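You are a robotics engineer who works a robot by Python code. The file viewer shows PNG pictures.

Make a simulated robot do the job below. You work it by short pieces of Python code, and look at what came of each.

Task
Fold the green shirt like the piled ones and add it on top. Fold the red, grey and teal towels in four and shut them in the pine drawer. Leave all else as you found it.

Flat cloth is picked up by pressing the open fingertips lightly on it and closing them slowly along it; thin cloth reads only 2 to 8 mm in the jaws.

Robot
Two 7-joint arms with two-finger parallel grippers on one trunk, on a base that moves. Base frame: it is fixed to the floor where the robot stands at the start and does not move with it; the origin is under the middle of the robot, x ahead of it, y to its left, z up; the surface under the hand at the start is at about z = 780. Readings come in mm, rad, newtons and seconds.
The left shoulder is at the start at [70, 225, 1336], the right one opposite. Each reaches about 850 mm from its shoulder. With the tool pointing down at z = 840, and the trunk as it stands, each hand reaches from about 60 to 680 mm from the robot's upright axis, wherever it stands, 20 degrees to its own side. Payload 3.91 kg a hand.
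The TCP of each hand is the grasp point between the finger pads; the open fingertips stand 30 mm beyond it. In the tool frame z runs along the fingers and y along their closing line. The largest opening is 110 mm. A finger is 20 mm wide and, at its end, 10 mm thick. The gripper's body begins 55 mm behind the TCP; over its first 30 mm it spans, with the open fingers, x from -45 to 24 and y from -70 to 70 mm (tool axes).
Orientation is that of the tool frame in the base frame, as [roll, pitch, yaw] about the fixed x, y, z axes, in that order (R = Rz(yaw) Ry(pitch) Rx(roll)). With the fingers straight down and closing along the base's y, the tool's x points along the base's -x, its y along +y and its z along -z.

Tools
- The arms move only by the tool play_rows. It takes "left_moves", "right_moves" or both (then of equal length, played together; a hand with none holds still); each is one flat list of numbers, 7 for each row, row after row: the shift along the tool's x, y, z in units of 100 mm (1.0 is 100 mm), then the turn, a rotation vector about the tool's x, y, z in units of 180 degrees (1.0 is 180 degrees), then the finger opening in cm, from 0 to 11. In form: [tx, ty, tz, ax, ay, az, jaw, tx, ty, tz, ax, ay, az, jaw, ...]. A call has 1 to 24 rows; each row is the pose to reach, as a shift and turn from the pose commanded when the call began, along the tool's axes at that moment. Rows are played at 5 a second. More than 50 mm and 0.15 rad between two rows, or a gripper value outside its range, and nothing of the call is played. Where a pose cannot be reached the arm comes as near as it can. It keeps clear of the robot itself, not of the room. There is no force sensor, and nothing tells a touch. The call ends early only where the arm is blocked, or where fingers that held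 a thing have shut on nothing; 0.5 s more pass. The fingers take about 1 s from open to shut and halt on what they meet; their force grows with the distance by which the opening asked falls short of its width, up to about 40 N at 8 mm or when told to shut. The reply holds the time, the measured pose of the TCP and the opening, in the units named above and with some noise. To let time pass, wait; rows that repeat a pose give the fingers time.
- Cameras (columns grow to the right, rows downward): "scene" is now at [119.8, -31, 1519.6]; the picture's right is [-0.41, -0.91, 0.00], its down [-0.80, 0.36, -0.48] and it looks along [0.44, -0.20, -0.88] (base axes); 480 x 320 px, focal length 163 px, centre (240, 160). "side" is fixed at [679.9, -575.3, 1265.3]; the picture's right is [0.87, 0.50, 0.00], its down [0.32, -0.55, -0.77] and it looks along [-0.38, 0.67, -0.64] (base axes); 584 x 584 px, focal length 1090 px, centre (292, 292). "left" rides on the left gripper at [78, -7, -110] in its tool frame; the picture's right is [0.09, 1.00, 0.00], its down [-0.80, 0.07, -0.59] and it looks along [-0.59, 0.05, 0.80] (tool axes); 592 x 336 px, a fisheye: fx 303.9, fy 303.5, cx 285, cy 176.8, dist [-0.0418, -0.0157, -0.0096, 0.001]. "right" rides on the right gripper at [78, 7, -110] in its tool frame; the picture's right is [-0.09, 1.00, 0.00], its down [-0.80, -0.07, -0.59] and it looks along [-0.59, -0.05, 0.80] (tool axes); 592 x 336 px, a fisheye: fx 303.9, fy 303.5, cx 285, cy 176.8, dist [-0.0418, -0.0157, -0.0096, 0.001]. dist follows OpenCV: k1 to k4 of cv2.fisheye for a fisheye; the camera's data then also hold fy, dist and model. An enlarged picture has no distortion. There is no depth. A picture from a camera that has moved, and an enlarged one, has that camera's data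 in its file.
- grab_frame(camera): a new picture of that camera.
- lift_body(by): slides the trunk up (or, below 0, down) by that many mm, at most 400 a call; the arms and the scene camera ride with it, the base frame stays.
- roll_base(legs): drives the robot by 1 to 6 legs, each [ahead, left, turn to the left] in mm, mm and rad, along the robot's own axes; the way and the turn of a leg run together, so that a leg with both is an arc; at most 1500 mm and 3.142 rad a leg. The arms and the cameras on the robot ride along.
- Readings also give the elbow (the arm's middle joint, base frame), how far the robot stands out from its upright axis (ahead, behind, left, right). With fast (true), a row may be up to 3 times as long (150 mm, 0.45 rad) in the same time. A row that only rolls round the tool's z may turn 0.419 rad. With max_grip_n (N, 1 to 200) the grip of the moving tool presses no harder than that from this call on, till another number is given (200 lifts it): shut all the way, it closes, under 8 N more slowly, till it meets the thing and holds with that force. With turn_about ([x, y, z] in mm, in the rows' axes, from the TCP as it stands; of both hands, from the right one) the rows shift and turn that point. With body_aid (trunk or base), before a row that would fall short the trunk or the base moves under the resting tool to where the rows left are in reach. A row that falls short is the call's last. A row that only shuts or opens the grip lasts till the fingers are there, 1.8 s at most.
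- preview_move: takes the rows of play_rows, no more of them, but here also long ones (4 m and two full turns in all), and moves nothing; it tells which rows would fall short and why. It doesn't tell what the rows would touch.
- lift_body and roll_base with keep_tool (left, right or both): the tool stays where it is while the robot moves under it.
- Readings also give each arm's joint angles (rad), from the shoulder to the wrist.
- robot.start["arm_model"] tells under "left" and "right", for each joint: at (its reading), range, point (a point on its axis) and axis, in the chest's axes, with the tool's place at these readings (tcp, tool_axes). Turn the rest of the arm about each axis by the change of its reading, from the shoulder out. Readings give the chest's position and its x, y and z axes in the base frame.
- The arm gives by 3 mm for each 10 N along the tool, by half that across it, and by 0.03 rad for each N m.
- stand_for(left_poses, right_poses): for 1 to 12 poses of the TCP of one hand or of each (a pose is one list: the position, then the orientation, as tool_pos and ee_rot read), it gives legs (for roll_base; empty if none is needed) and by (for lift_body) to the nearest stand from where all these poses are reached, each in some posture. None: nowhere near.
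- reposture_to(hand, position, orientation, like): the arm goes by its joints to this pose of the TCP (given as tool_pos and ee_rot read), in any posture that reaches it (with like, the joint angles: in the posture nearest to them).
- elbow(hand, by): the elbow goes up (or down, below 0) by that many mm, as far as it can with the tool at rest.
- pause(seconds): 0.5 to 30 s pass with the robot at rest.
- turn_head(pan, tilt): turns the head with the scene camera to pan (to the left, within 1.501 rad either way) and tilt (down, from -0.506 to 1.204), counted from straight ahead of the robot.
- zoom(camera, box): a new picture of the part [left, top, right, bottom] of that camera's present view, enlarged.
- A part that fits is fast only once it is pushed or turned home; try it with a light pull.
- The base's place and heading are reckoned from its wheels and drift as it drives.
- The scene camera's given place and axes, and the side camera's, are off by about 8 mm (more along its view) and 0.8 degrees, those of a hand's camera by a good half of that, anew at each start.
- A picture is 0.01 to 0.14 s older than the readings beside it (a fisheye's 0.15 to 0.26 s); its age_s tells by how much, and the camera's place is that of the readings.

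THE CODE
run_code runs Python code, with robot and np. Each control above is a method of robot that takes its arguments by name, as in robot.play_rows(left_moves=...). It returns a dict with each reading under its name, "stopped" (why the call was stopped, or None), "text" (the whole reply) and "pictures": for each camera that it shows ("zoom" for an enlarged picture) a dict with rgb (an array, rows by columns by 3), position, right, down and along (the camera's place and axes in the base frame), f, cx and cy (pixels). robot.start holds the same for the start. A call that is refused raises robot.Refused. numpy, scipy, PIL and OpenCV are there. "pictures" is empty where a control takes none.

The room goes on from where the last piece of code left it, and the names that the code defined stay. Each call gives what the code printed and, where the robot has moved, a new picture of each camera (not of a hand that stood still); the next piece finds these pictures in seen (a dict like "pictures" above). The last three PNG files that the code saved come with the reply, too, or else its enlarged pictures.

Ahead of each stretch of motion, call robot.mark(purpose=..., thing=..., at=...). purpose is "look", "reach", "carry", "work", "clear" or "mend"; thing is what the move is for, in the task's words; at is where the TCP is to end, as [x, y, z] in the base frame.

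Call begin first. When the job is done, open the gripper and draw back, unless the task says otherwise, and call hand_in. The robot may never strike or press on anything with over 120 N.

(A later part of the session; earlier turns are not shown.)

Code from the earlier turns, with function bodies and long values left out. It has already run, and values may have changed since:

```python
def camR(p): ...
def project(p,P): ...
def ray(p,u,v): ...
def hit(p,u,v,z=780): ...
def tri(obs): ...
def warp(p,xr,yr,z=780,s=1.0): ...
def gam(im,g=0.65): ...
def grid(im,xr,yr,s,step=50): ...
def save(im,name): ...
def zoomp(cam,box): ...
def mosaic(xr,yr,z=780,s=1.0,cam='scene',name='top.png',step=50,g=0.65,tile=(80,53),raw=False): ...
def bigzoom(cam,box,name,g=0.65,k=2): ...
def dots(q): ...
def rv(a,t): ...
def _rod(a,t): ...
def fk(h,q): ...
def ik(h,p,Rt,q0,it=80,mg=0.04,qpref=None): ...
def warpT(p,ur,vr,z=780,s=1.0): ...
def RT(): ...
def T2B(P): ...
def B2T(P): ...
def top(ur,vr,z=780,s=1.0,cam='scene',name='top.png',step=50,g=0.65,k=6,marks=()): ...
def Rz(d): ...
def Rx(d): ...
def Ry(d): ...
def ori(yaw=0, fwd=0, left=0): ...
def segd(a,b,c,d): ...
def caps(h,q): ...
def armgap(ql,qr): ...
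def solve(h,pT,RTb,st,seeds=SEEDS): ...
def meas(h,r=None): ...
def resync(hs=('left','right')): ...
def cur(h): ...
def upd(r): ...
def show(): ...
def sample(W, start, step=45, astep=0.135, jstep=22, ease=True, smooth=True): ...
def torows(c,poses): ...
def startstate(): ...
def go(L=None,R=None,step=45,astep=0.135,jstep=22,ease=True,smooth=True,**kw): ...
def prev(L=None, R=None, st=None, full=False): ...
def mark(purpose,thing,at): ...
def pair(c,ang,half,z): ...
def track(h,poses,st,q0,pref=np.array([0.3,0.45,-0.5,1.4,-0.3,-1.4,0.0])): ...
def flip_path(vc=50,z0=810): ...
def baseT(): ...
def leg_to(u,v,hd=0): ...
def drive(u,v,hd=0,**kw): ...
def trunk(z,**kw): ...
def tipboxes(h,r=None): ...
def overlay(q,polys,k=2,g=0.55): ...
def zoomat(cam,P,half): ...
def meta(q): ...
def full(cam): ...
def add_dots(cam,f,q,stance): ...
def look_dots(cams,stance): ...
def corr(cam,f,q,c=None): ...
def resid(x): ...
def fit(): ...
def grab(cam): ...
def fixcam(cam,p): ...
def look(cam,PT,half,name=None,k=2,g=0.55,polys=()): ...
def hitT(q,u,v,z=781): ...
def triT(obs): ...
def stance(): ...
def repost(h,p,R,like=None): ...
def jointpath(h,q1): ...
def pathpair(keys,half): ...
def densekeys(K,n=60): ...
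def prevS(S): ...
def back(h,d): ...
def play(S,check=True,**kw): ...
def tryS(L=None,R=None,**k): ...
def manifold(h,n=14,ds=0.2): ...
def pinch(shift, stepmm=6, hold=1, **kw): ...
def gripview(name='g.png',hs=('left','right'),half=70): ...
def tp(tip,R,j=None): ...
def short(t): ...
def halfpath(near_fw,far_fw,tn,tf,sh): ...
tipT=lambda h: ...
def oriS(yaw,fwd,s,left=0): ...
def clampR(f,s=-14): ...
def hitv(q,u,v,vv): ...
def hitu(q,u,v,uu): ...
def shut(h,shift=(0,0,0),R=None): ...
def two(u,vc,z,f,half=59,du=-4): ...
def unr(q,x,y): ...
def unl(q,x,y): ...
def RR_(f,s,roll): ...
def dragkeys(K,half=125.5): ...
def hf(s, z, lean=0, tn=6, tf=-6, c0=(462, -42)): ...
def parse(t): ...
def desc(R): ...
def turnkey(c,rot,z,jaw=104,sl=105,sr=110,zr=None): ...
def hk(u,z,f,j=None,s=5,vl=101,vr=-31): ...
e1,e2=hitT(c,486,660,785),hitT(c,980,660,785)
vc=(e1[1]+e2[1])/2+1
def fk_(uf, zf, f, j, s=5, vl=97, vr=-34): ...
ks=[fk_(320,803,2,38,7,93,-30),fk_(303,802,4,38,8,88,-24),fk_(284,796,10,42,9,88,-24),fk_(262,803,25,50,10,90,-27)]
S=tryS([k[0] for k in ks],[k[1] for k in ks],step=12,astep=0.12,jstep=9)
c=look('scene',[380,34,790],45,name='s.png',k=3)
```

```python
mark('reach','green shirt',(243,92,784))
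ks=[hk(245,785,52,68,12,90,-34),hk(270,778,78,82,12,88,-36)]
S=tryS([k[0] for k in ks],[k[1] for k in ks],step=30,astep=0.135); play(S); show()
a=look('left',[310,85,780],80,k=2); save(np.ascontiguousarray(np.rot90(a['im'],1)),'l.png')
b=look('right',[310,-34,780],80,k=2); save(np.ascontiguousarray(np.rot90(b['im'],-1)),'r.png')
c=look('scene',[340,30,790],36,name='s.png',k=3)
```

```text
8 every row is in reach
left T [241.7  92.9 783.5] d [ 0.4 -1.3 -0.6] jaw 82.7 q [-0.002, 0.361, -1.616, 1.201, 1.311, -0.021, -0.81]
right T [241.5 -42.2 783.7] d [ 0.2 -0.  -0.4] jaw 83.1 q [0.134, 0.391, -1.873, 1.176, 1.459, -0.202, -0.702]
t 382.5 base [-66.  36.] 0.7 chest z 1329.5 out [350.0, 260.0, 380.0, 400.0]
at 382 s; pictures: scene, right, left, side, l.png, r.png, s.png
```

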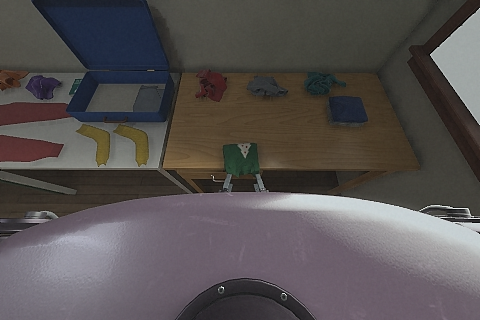

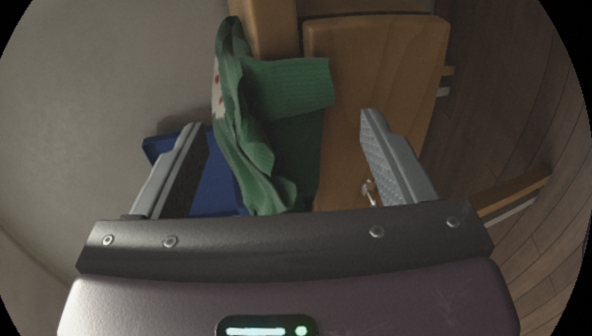

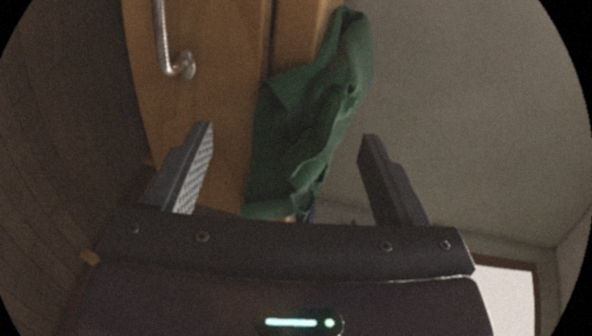

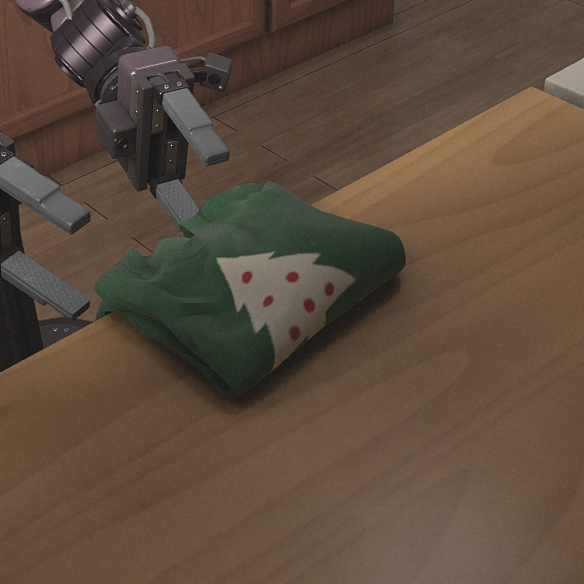

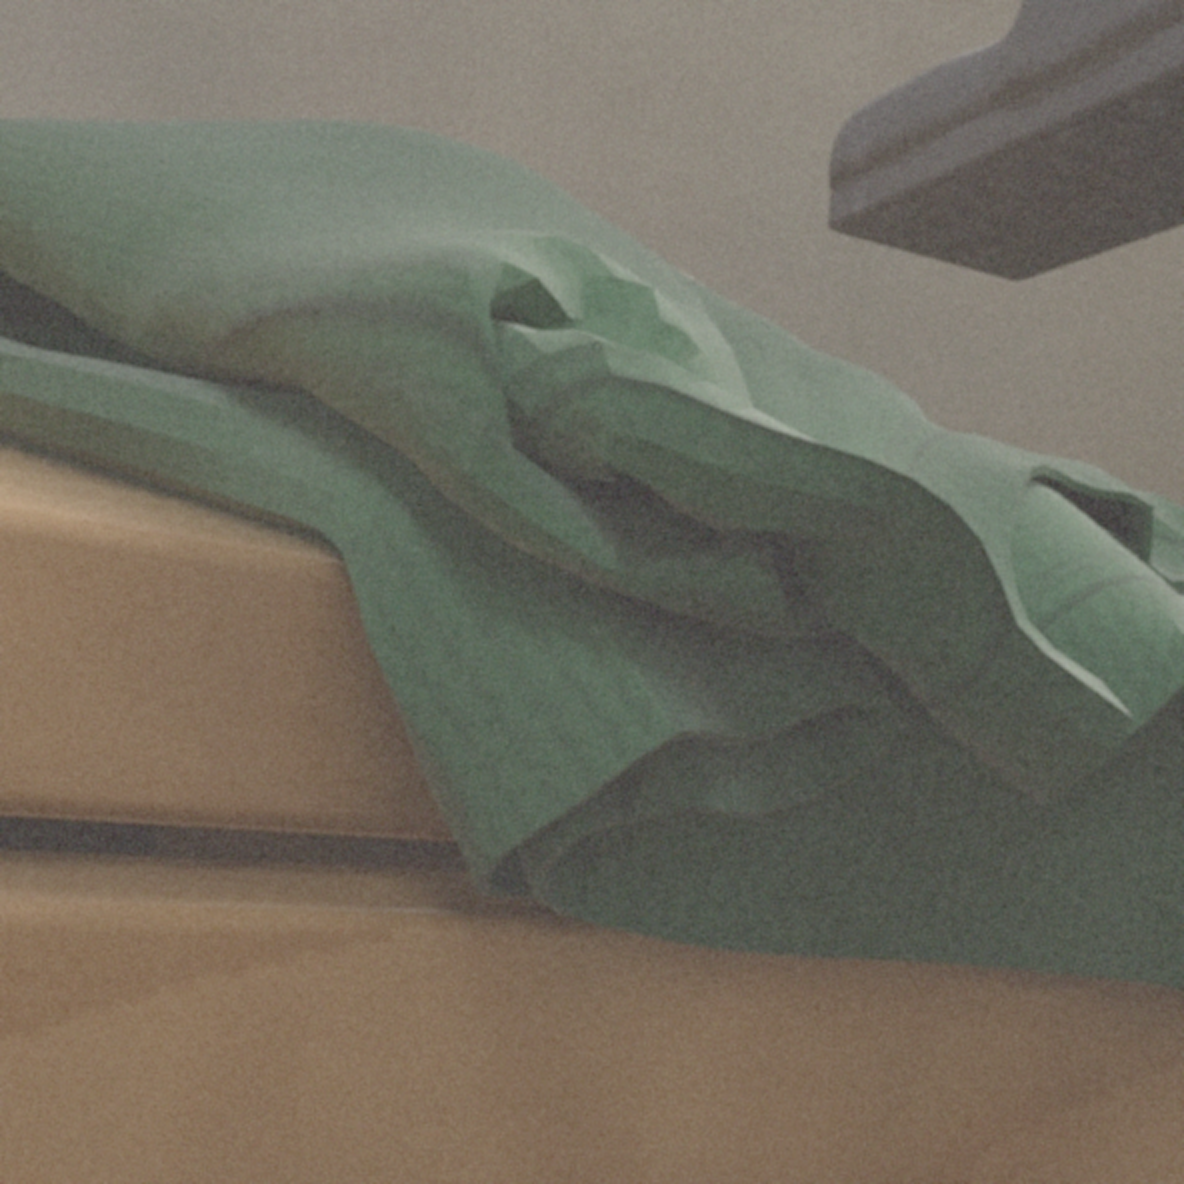

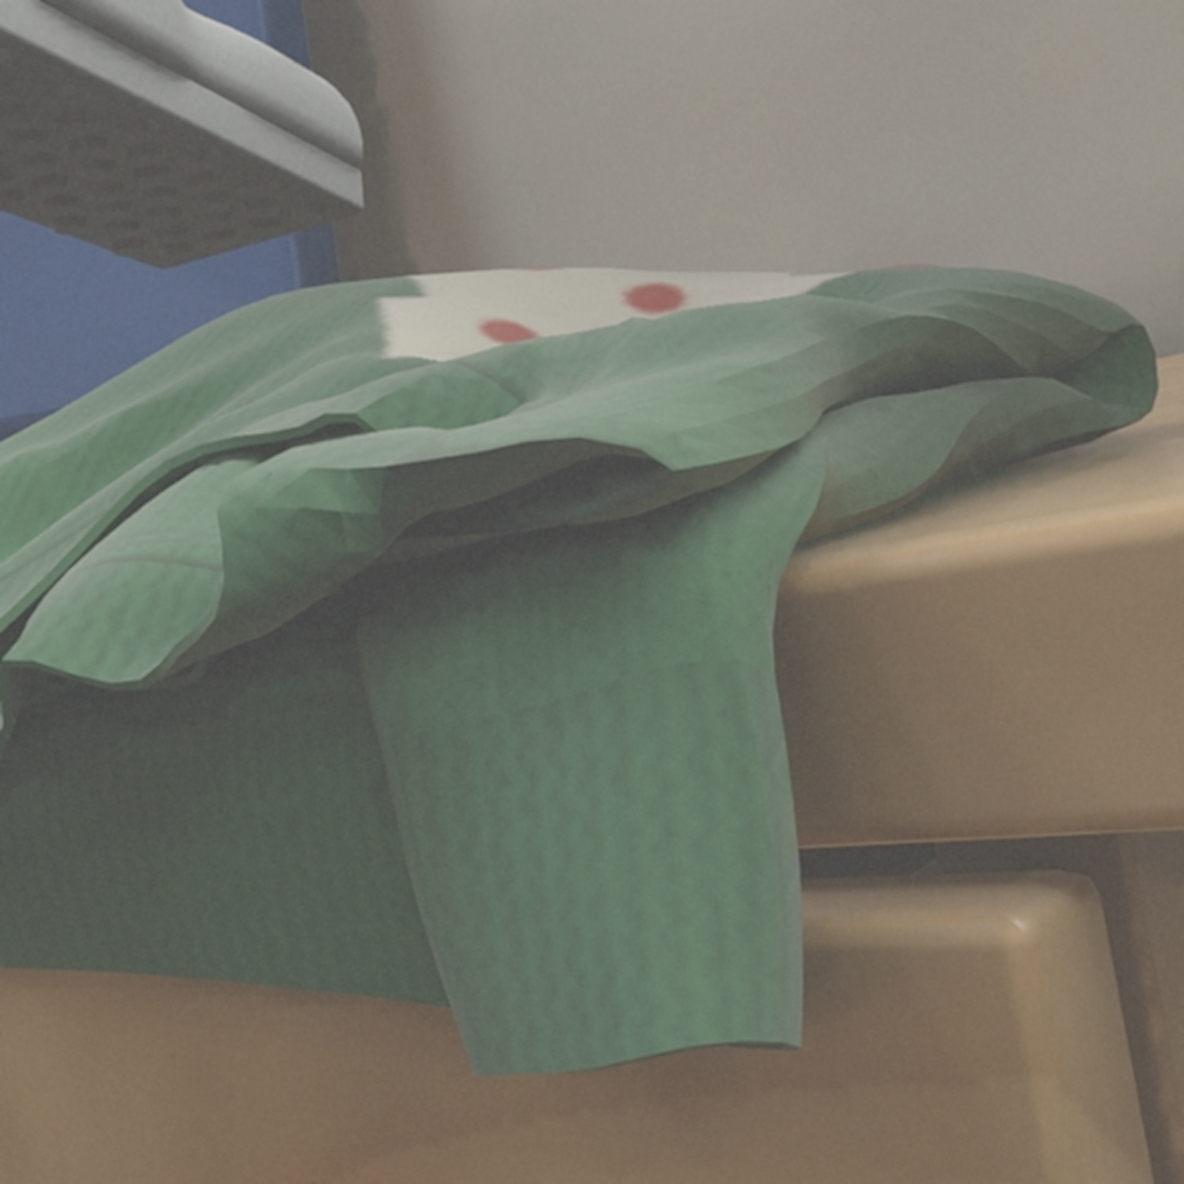

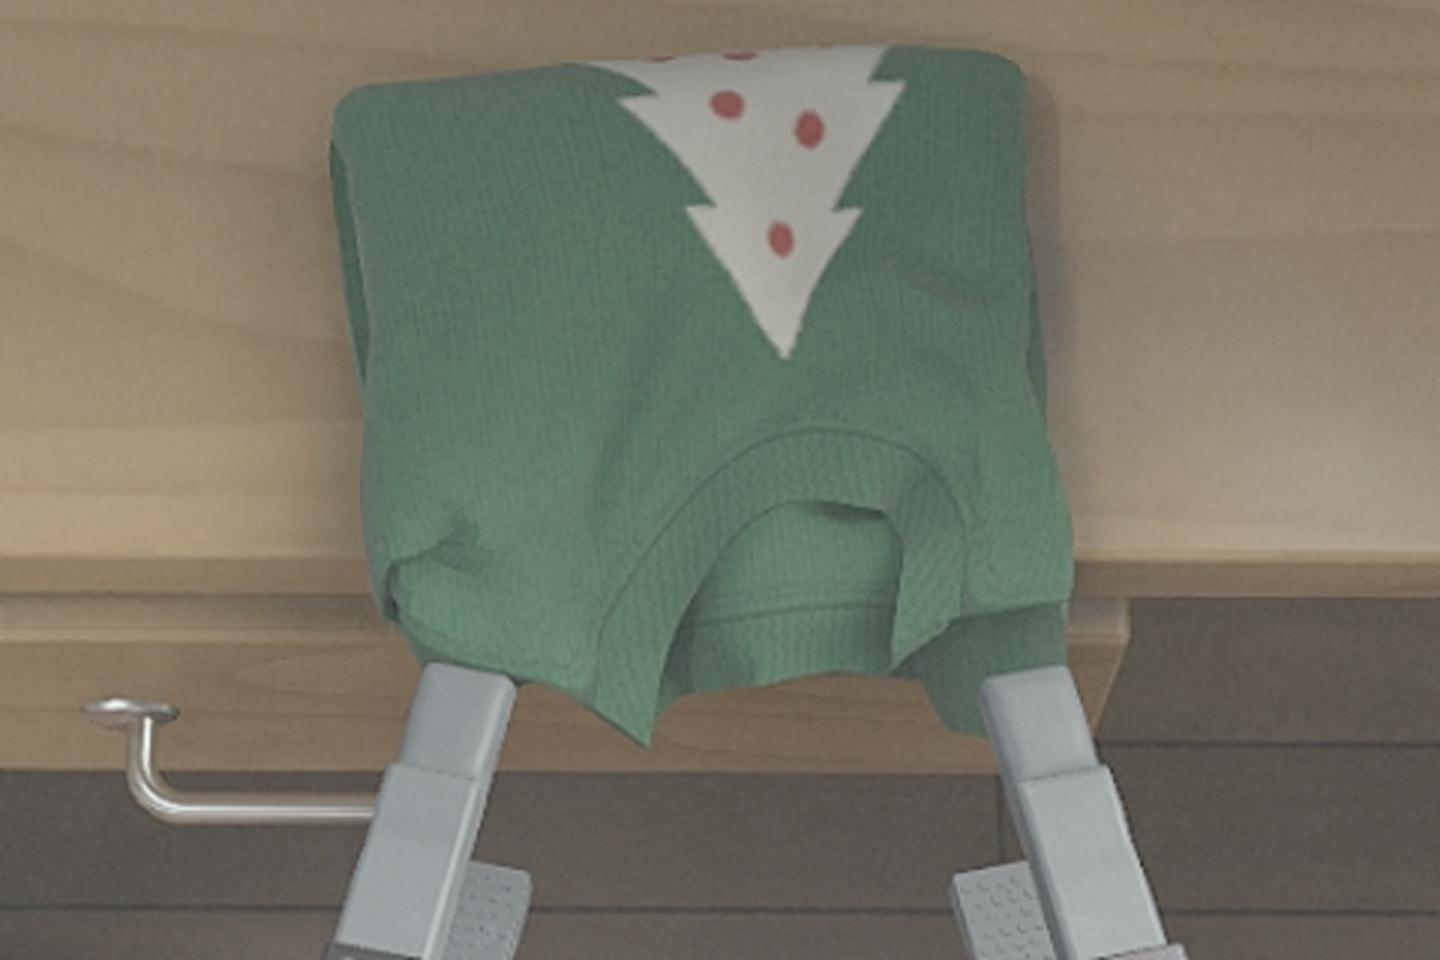

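```python
print('flap1 corner',triT([unr(b,478,1074),(c,952,730)]))
print('R shoulder',triT([unr(b,675,468),(c,1068,595)]))
print('collar L',triT([unl(a,1132,716),(c,648,745)]))
print('L shoulder',triT([unl(a,495,318),(c,390,575)]))
for nm,q in [('L hem corner',unl(a,490,880)),('L hem',unl(a,700,945)),('L hem2',unl(a,1100,975)),('flap2',unl(a,690,735)),('R hem',unr(b,440,1000)),('R hem2',unr(b,20,968)),('flap1 out',unr(b,800,1046))]:
    print(nm,[hitu(*q,uu).round(0) for uu in(300,308,316)])
a2=look('left',[310,20,760],90,k=2,g=0.45); save(np.ascontiguousarray(np.rot90(a2['im'],1)),'l.png')
b2=look('right',[310,50,760],90,k=2,g=0.45); save(np.ascontiguousarray(np.rot90(b2['im'],-1)),'r.png')
```

```text
flap1 corner (array([295.1, -28.7, 738.7]), array([0.8, 0.8]))
R shoulder (array([311.3, -52.2, 790.8]), array([0.3, 0.3]))
collar L (array([277.8,  47.3, 780.3]), array([1.2, 1.2]))
L shoulder (array([310.3, 107.2, 804. ]), array([0.8, 0.8]))
L hem corner [array([300., 104., 755.]), array([308.,  99., 753.]), array([316.,  94., 751.])]
L hem [array([300.,  79., 749.]), array([308.,  73., 747.]), array([316.,  67., 744.])]
L hem2 [array([300.,  19., 746.]), array([308.,   9., 743.]), array([316.,  -0., 741.])]
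flap2 [array([300.,  86., 770.]), array([308.,  80., 769.]), array([316.,  74., 768.])]
R hem [array([300., -23., 745.]), array([308., -17., 742.]), array([316., -11., 739.])]
R hem2 [array([300.,  39., 748.]), array([308.,  48., 746.]), array([316.,  58., 743.])]
flap1 out [array([300., -59., 741.]), array([308., -55., 738.]), array([316., -51., 735.])]
at 382 s; pictures: l.png, r.png
```

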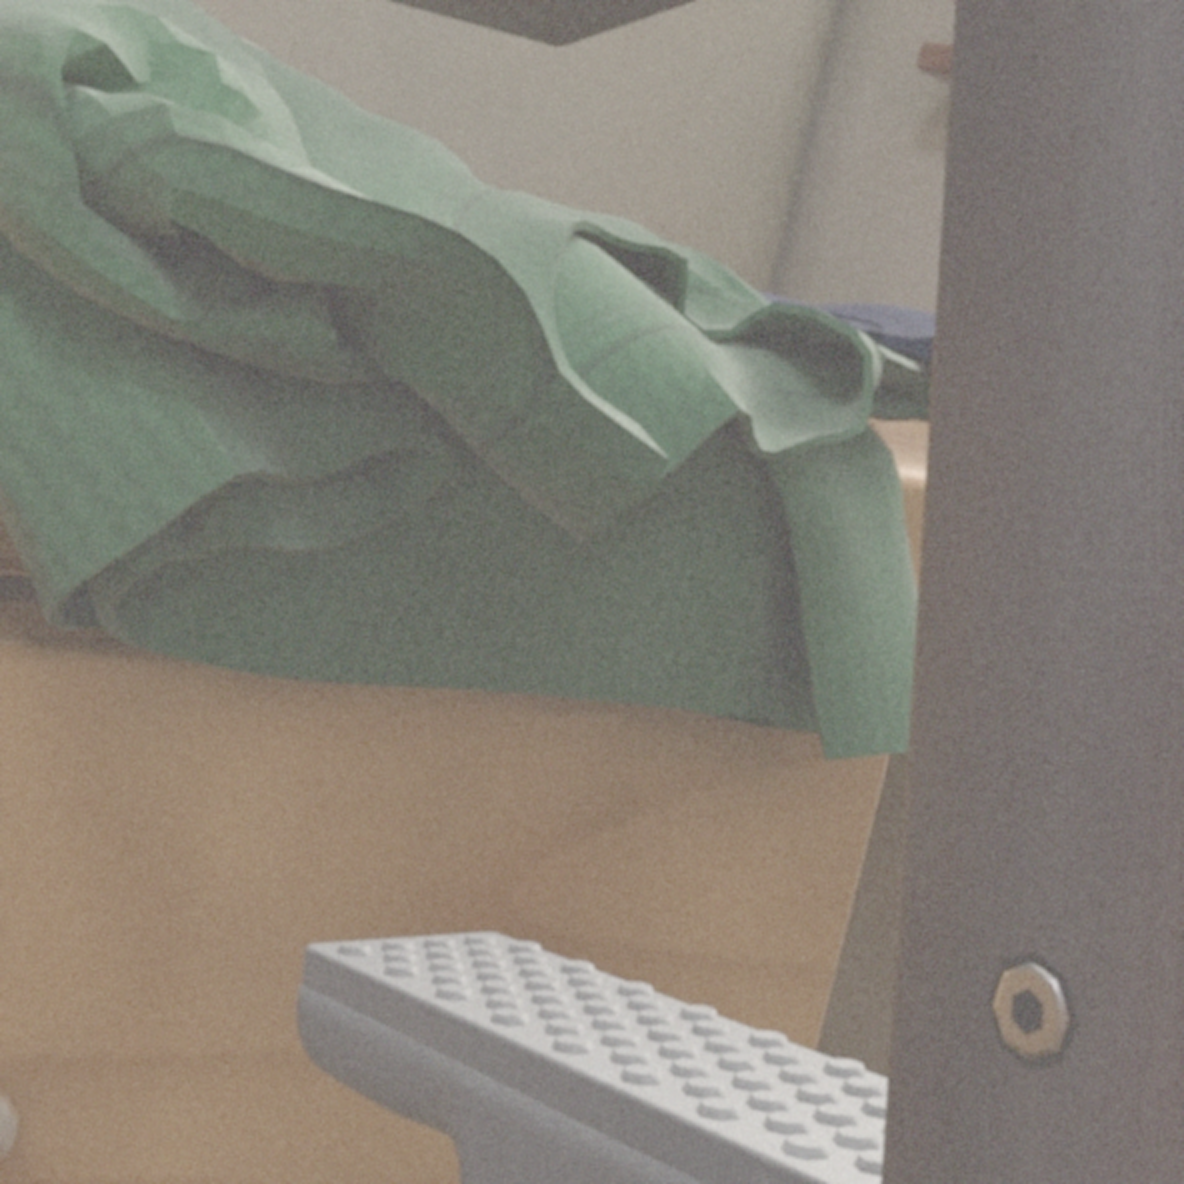

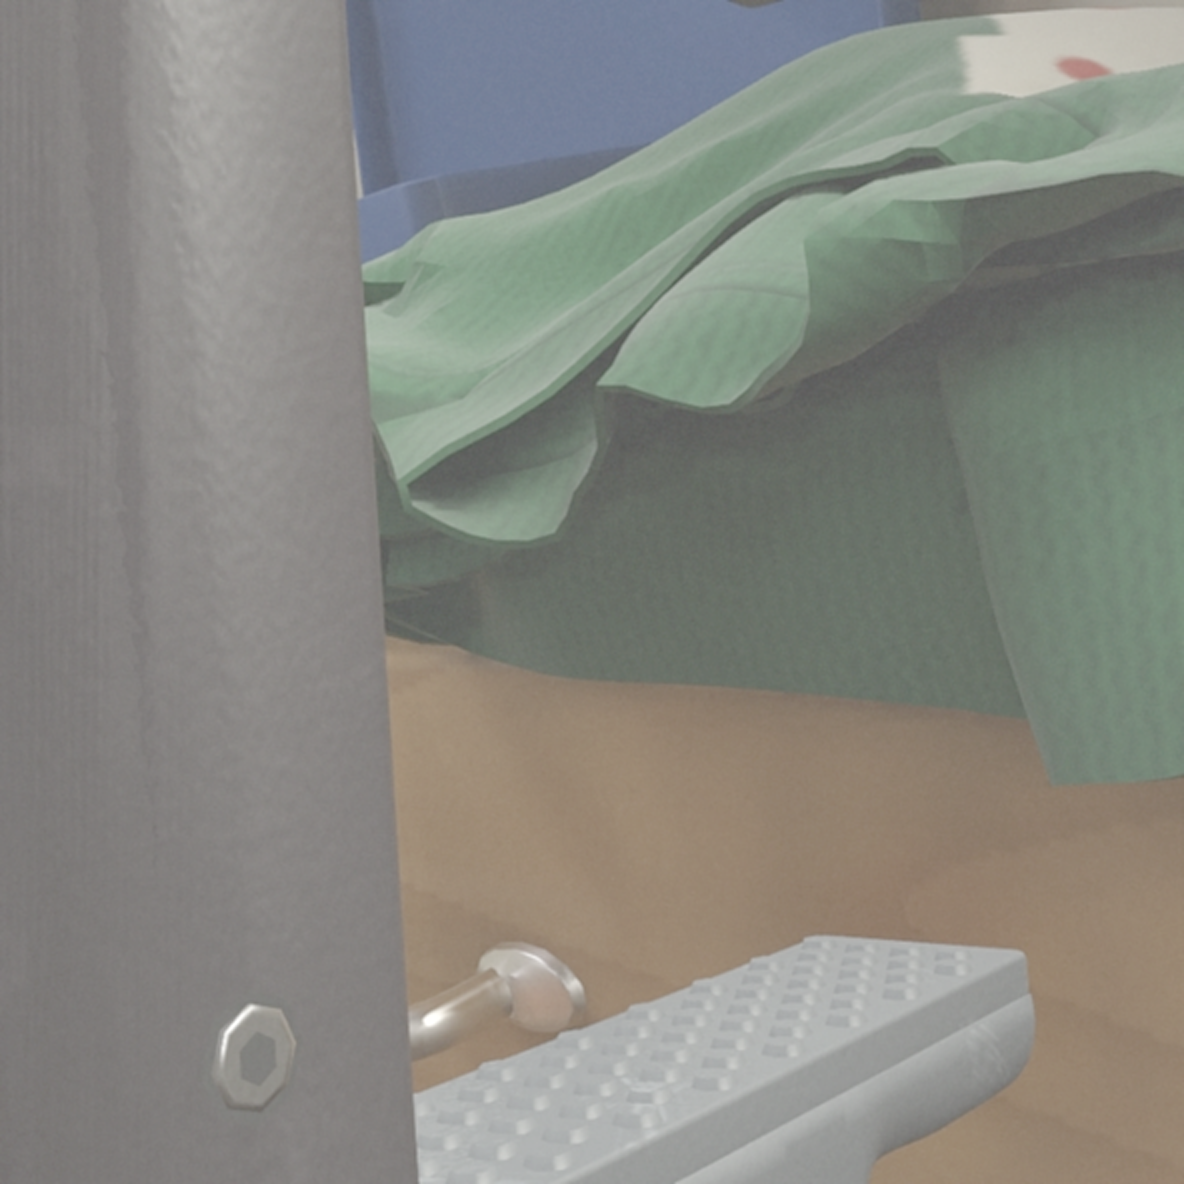

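```python
def lk(ul,zl,f,j,v,h,s=12):
    R_=oriS(-90 if h=='left' else 90,f,-s)
    return tp((ul+j/2*np.cos(np.radians(f)),v,zl+j/2*np.sin(np.radians(f))),R_,j)
mark('reach','green shirt',(297,94,815))
PL=[(292,736,86,88),(311,737,90,88),(311,750,90,78),(304,760,90,68),(297,770,90,58),(296,779,90,52),(310,785,88,48),(317,792,86,46),(325,794,85,46)]
PR=[(285,728,86,88),(310,728,90,88),(310,742,90,78),(303,755,90,68),(296,768,90,58),(295,779,90,52),(310,785,88,48),(317,792,86,46),(326,794,85,46)]
L=[lk(*k,87,'left') for k in PL]; R=[lk(*k,-30,'right') for k in PR]
S=tryS(L[:6],R[:6],step=10,astep=0.1,jstep=9); play(S); show()
a=look('left',[305,85,780],90,k=2); save(np.ascontiguousarray(np.rot90(a['im'],1)),'l.png')
b=look('right',[305,-34,780],90,k=2); save(np.ascontiguousarray(np.rot90(b['im'],-1)),'r.png')
c=look('scene',[340,30,790],36,name='s.png',k=3)
```

```text
10 every row is in reach
left T [266.9  92.2 804.2] d [ 0.3 -1.1 -0.8] jaw 51.5 q [-0.138, 0.257, -1.278, 1.1, 1.223, 0.379, -0.897]
right T [265.4 -36.3 805. ] d [-0.2 -0.1  0. ] jaw 51.9 q [-0.033, 0.307, -1.503, 1.065, 1.396, 0.195, -0.777]
t 385.0 base [-66.  36.] 0.7 chest z 1329.2 out [370.0, 260.0, 360.0, 370.0]
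at 385 s; pictures: scene, right, left, side, l.png, r.png, s.png
```

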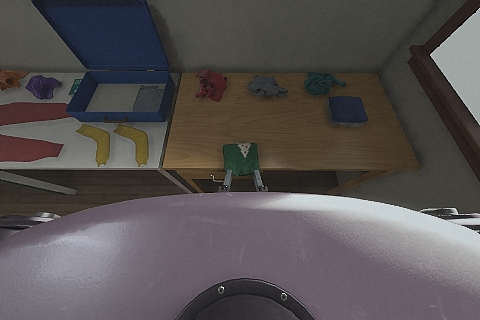

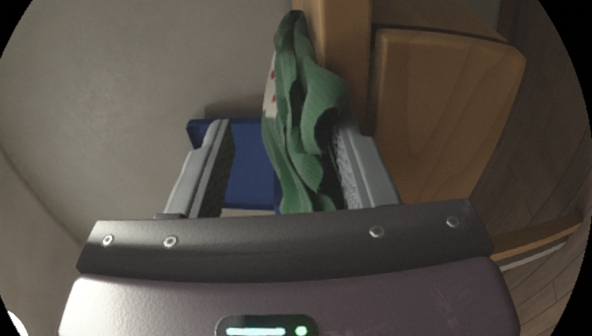

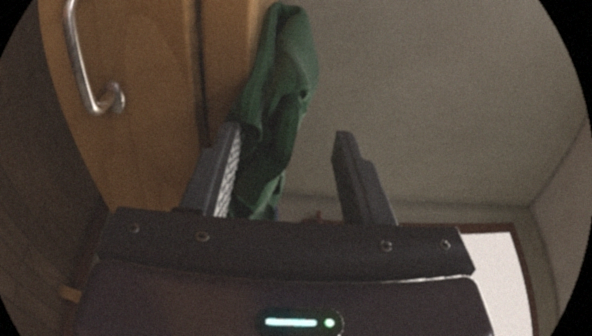

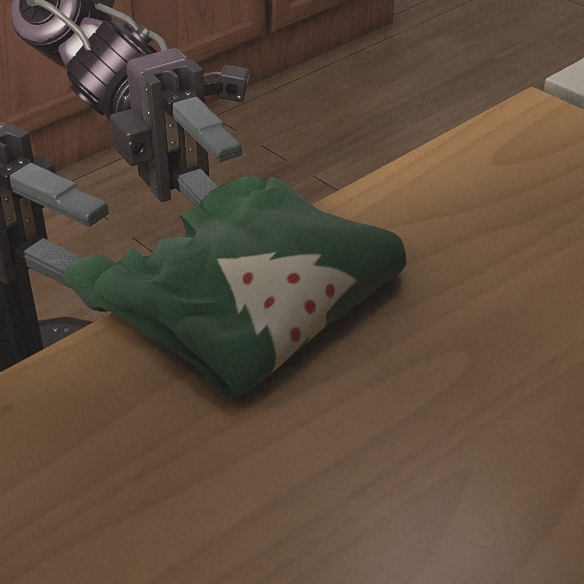

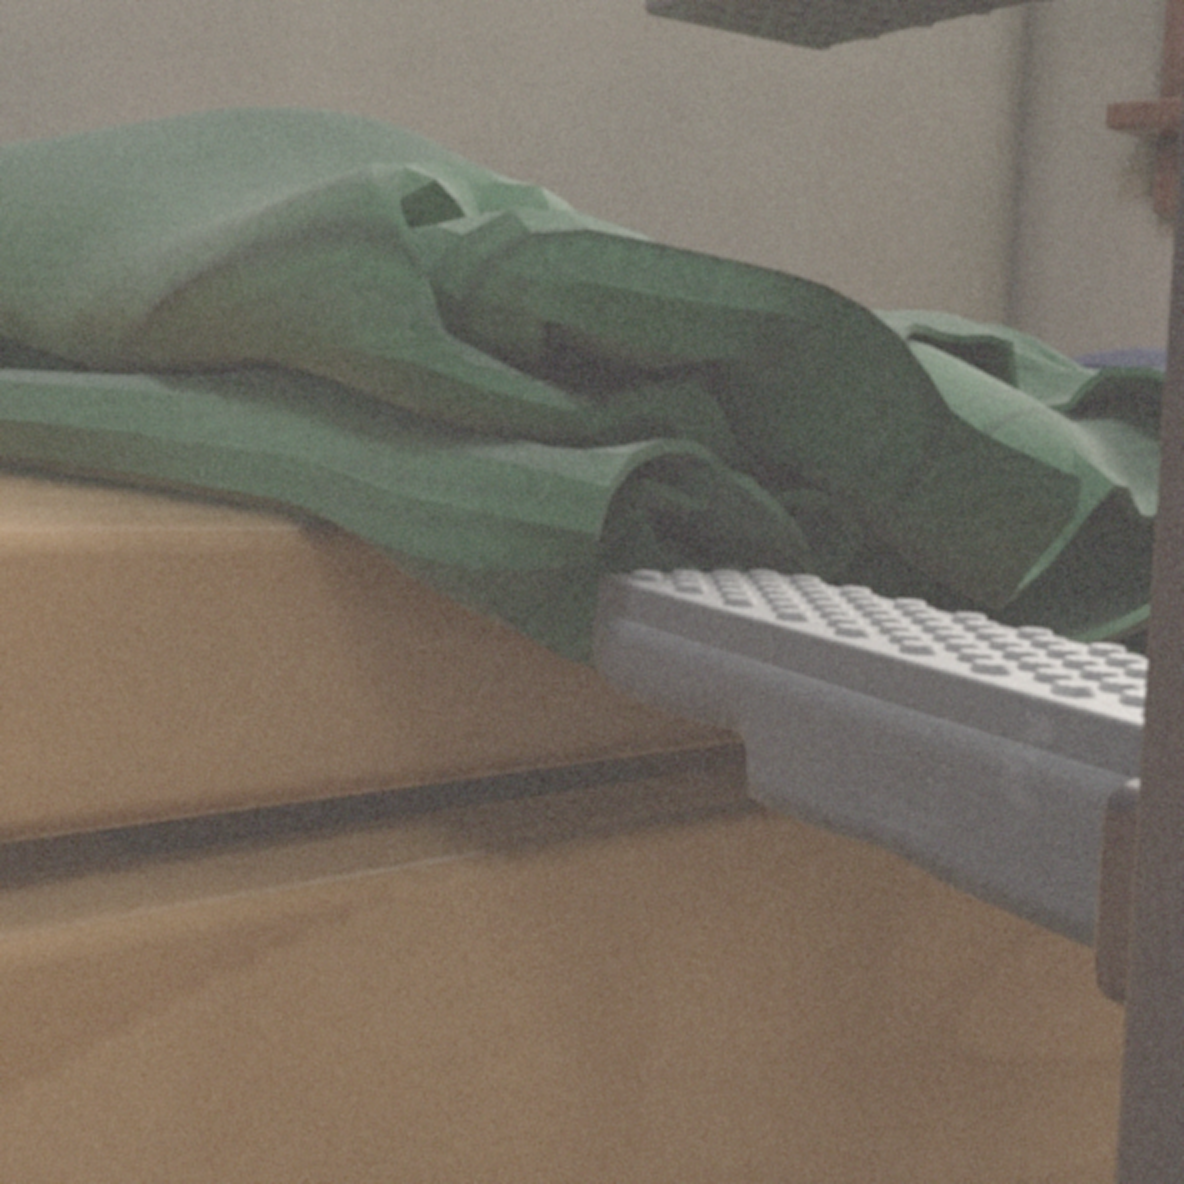

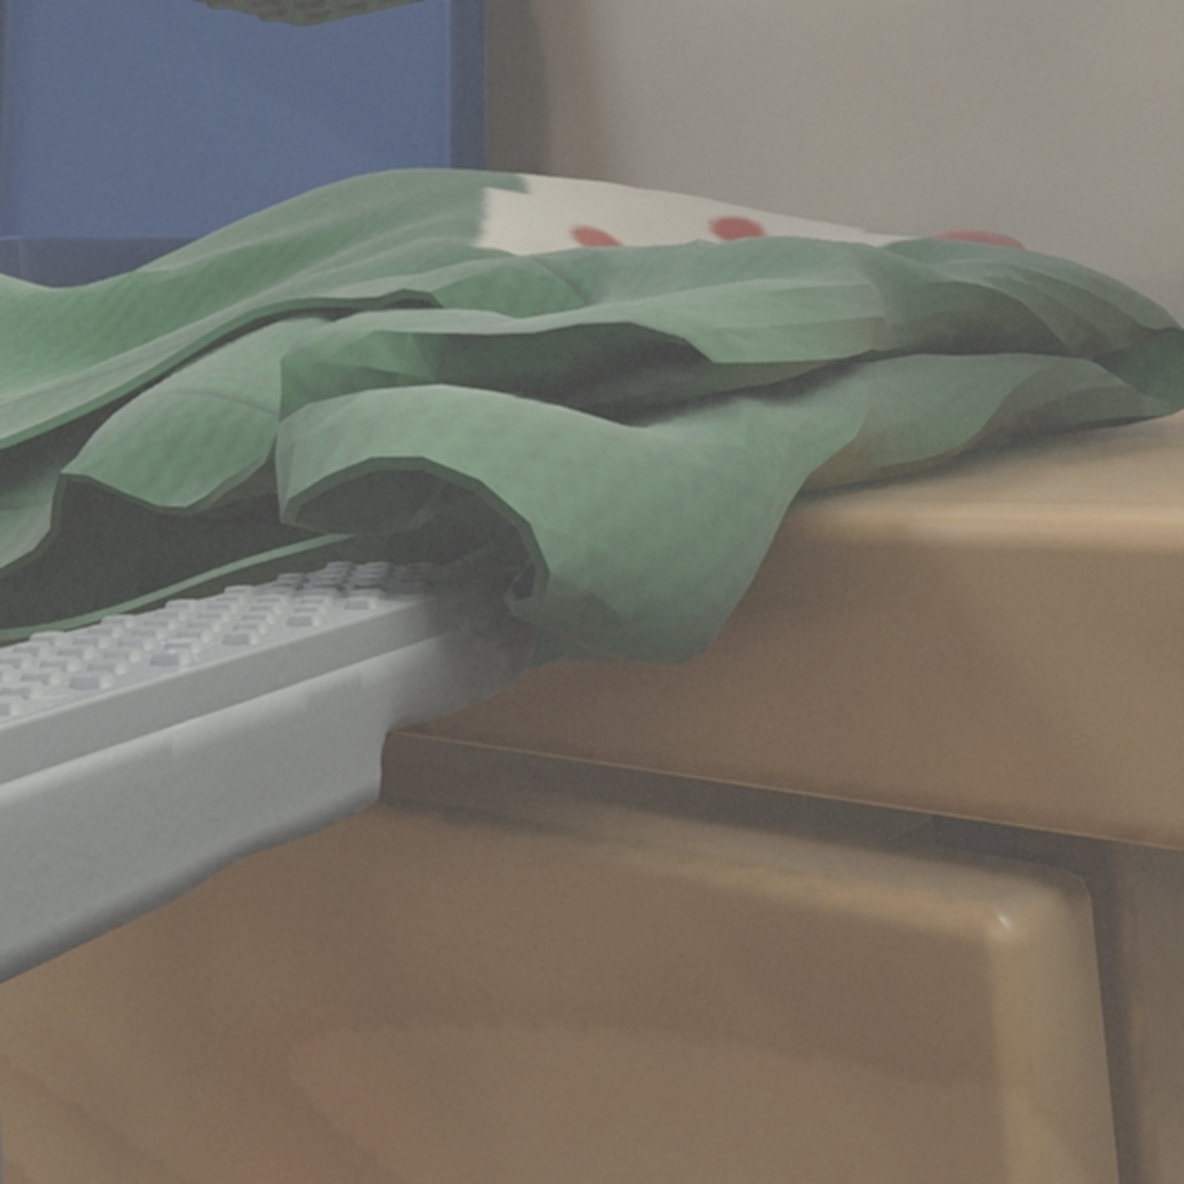

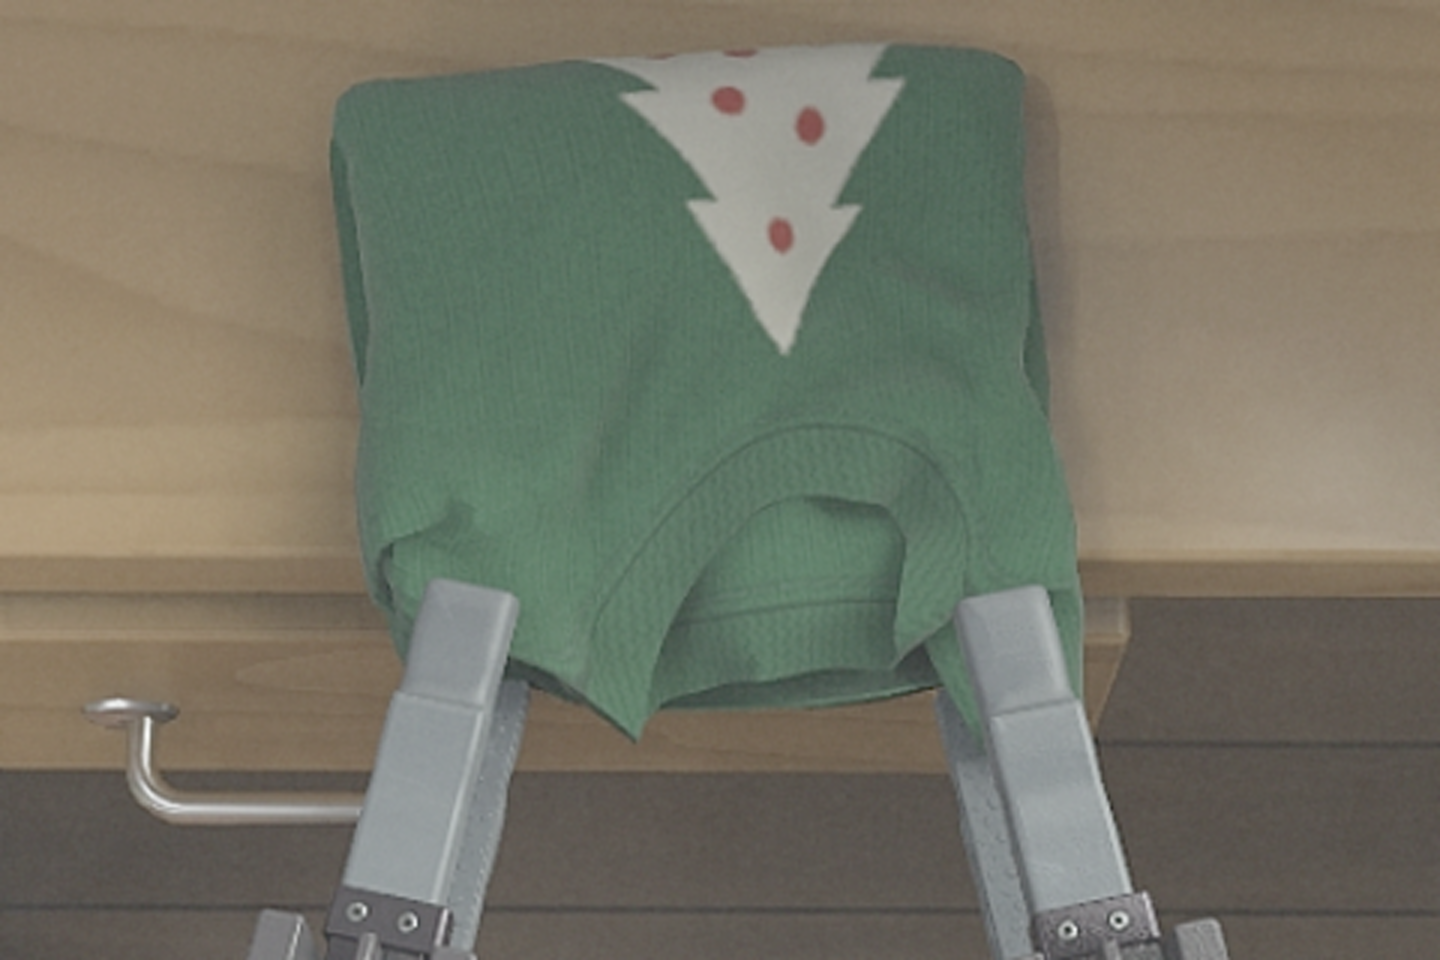

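```python
L=[lk(293,770,90,60,86,'left'),lk(296,756,90,72,85,'left'),lk(308,752,90,76,85,'left')]
R=[lk(301,777,90,52,-30,'right'),lk(310,777,90,52,-30,'right'),lk(316,782,88,50,-30,'right')]
S=tryS(L,R,step=9,astep=0.1,jstep=9); play(S); show()
a=look('left',[305,85,775],90,k=2); save(np.ascontiguousarray(np.rot90(a['im'],1)),'l.png')
b=look('right',[310,-34,785],90,k=2); save(np.ascontiguousarray(np.rot90(b['im'],-1)),'r.png')
```

```text
5 every row is in reach
left T [278.6  90.  789.6] d [-0.1 -1.3 -0.4] jaw 75.3 q [-0.115, 0.194, -1.243, 0.979, 1.206, 0.414, -0.85]
right T [287.8 -36.4 807.8] d [ 0.3 -0.2 -0.2] jaw 51.9 q [-0.075, 0.335, -1.342, 1.164, 1.234, 0.25, -0.866]
t 387.2 base [-66.  36.] 0.7 chest z 1330.1 out [390.0, 260.0, 340.0, 380.0]
at 387 s; pictures: scene, right, left, side, l.png, r.png
```

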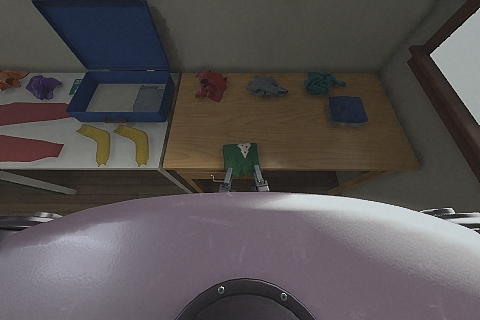

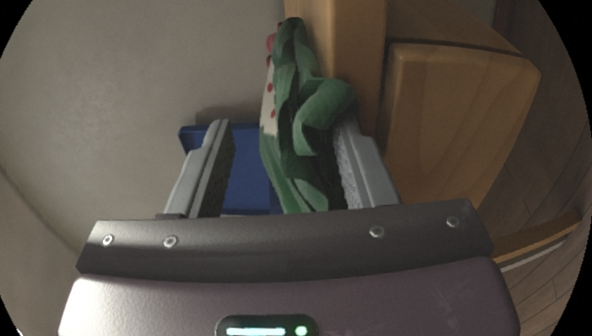

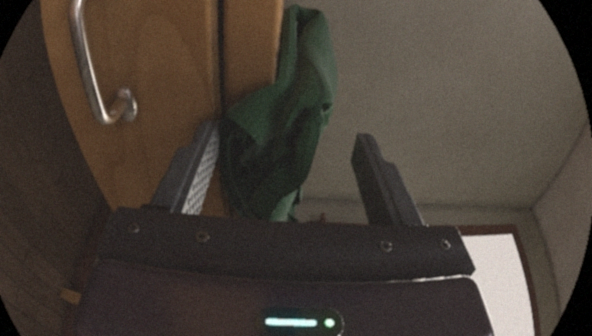

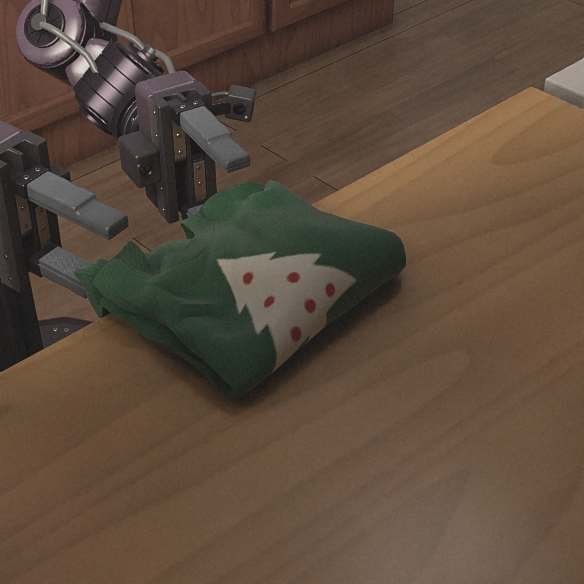

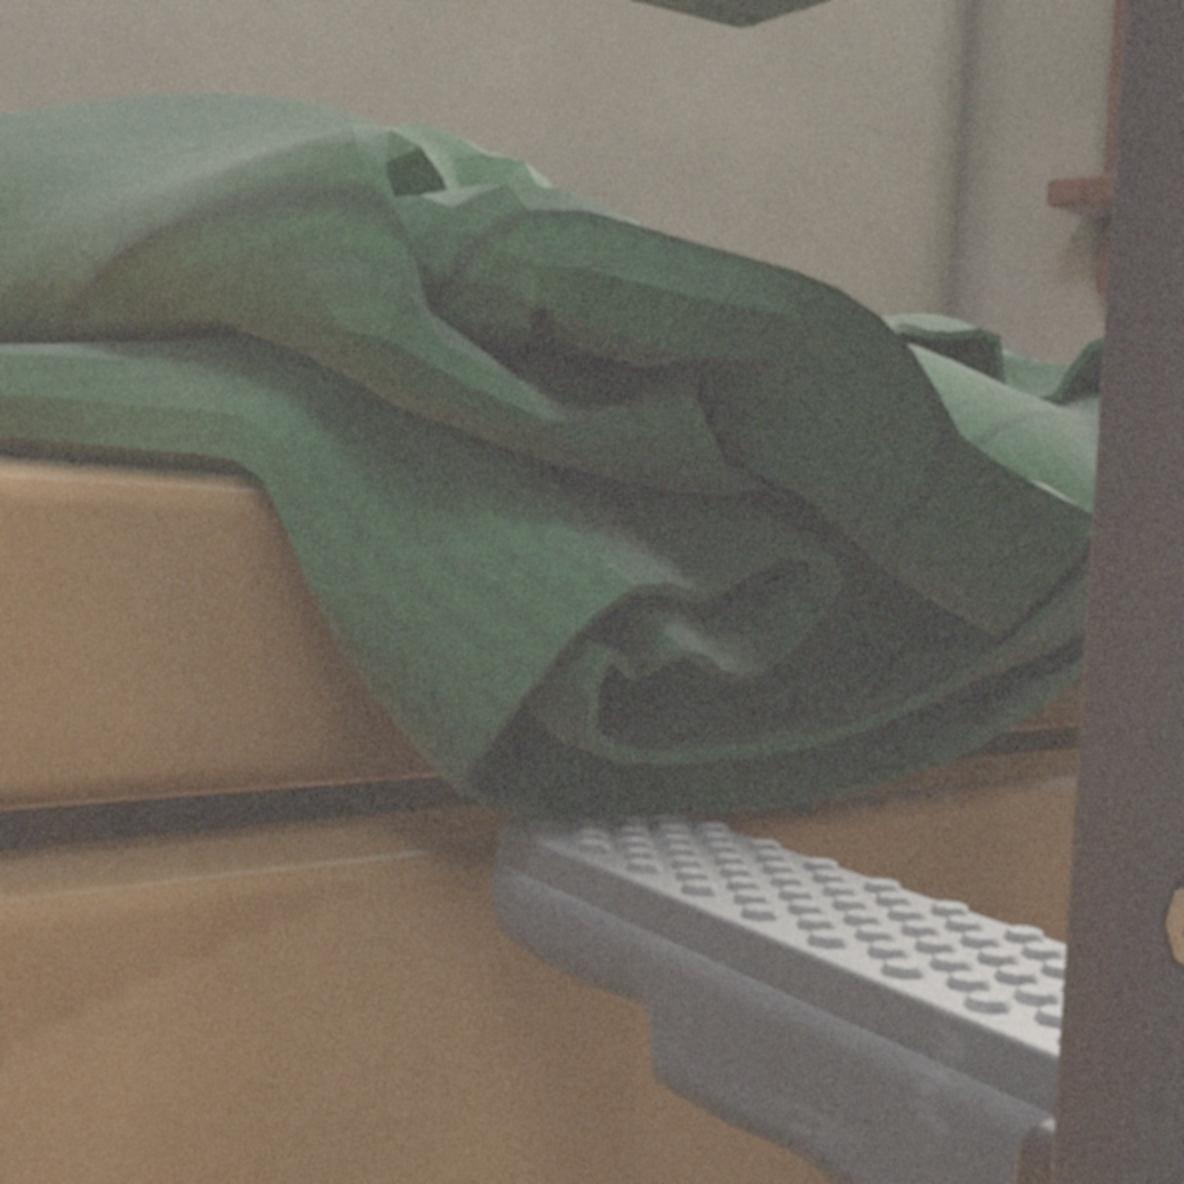

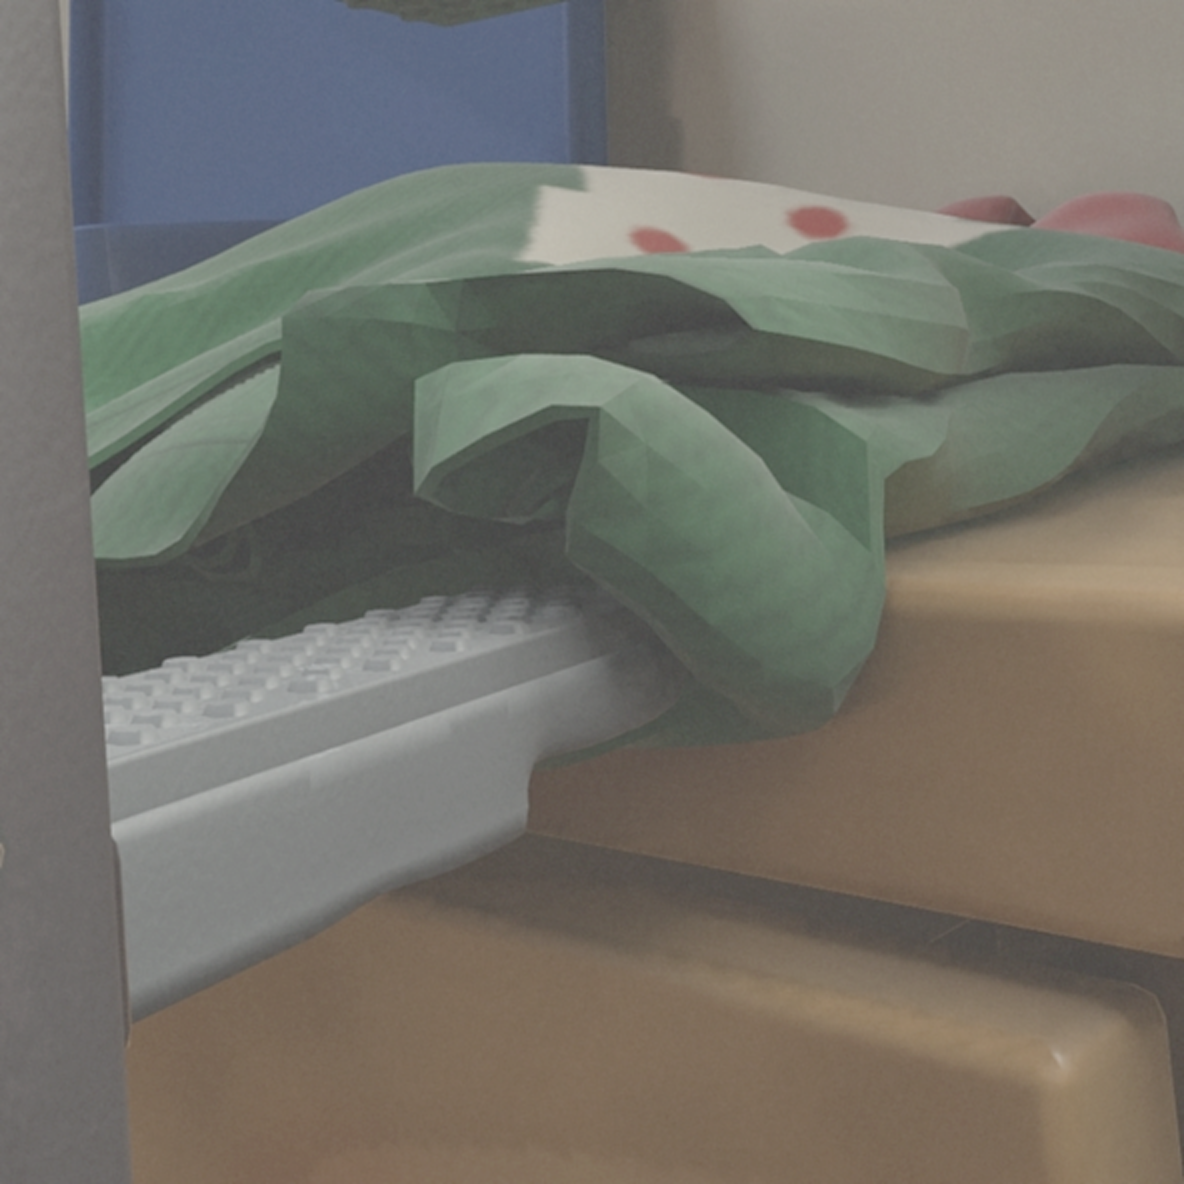

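```python
L=[lk(313,754,90,74,86,'left'),lk(314,772,90,60,87,'left'),lk(316,787,87,50,88,'left'),lk(321,793,84,44,88,'left')]
R=[lk(315,783,88,50,-30,'right'),lk(315,787,87,46,-29,'right'),lk(317,791,85,42,-28,'right'),lk(324,793,84,40,-27,'right')]
S=tryS(L,R,step=9,astep=0.1,jstep=9); play(S)
pinch({'left':(-1.5,0,-17),'right':(-1.5,0,-15)},stepmm=8,hold=2); show(); print(tipT('left'),tipT('right'))
a=look('left',[315,85,795],90,k=2); save(np.ascontiguousarray(np.rot90(a['im'],1)),'l.png')
b=look('right',[315,-34,795],90,k=2); save(np.ascontiguousarray(np.rot90(b['im'],-1)),'r.png')
c=look('scene',[350,30,790],36,name='s.png',k=3)
```

```text
6 every row is in reach
left T [293.5  93.  800. ] d [ 0.9 -1.3 -0.9] jaw 8.6 q [-0.098, 0.311, -1.269, 1.199, 1.108, 0.239, -0.935]
right T [296.5 -33.2 800.7] d [ 1.   0.1 -0.3] jaw 3.5 q [-0.063, 0.353, -1.333, 1.204, 1.169, 0.18, -0.881]
t 392.4 base [-66.  36.] 0.7 chest z 1330.1 out [400.0, 260.0, 380.0, 390.0]
[322.73  86.76 796.97] [325.64 -26.96 797.61]
at 392 s; pictures: scene, right, left, side, l.png, r.png, s.png
```

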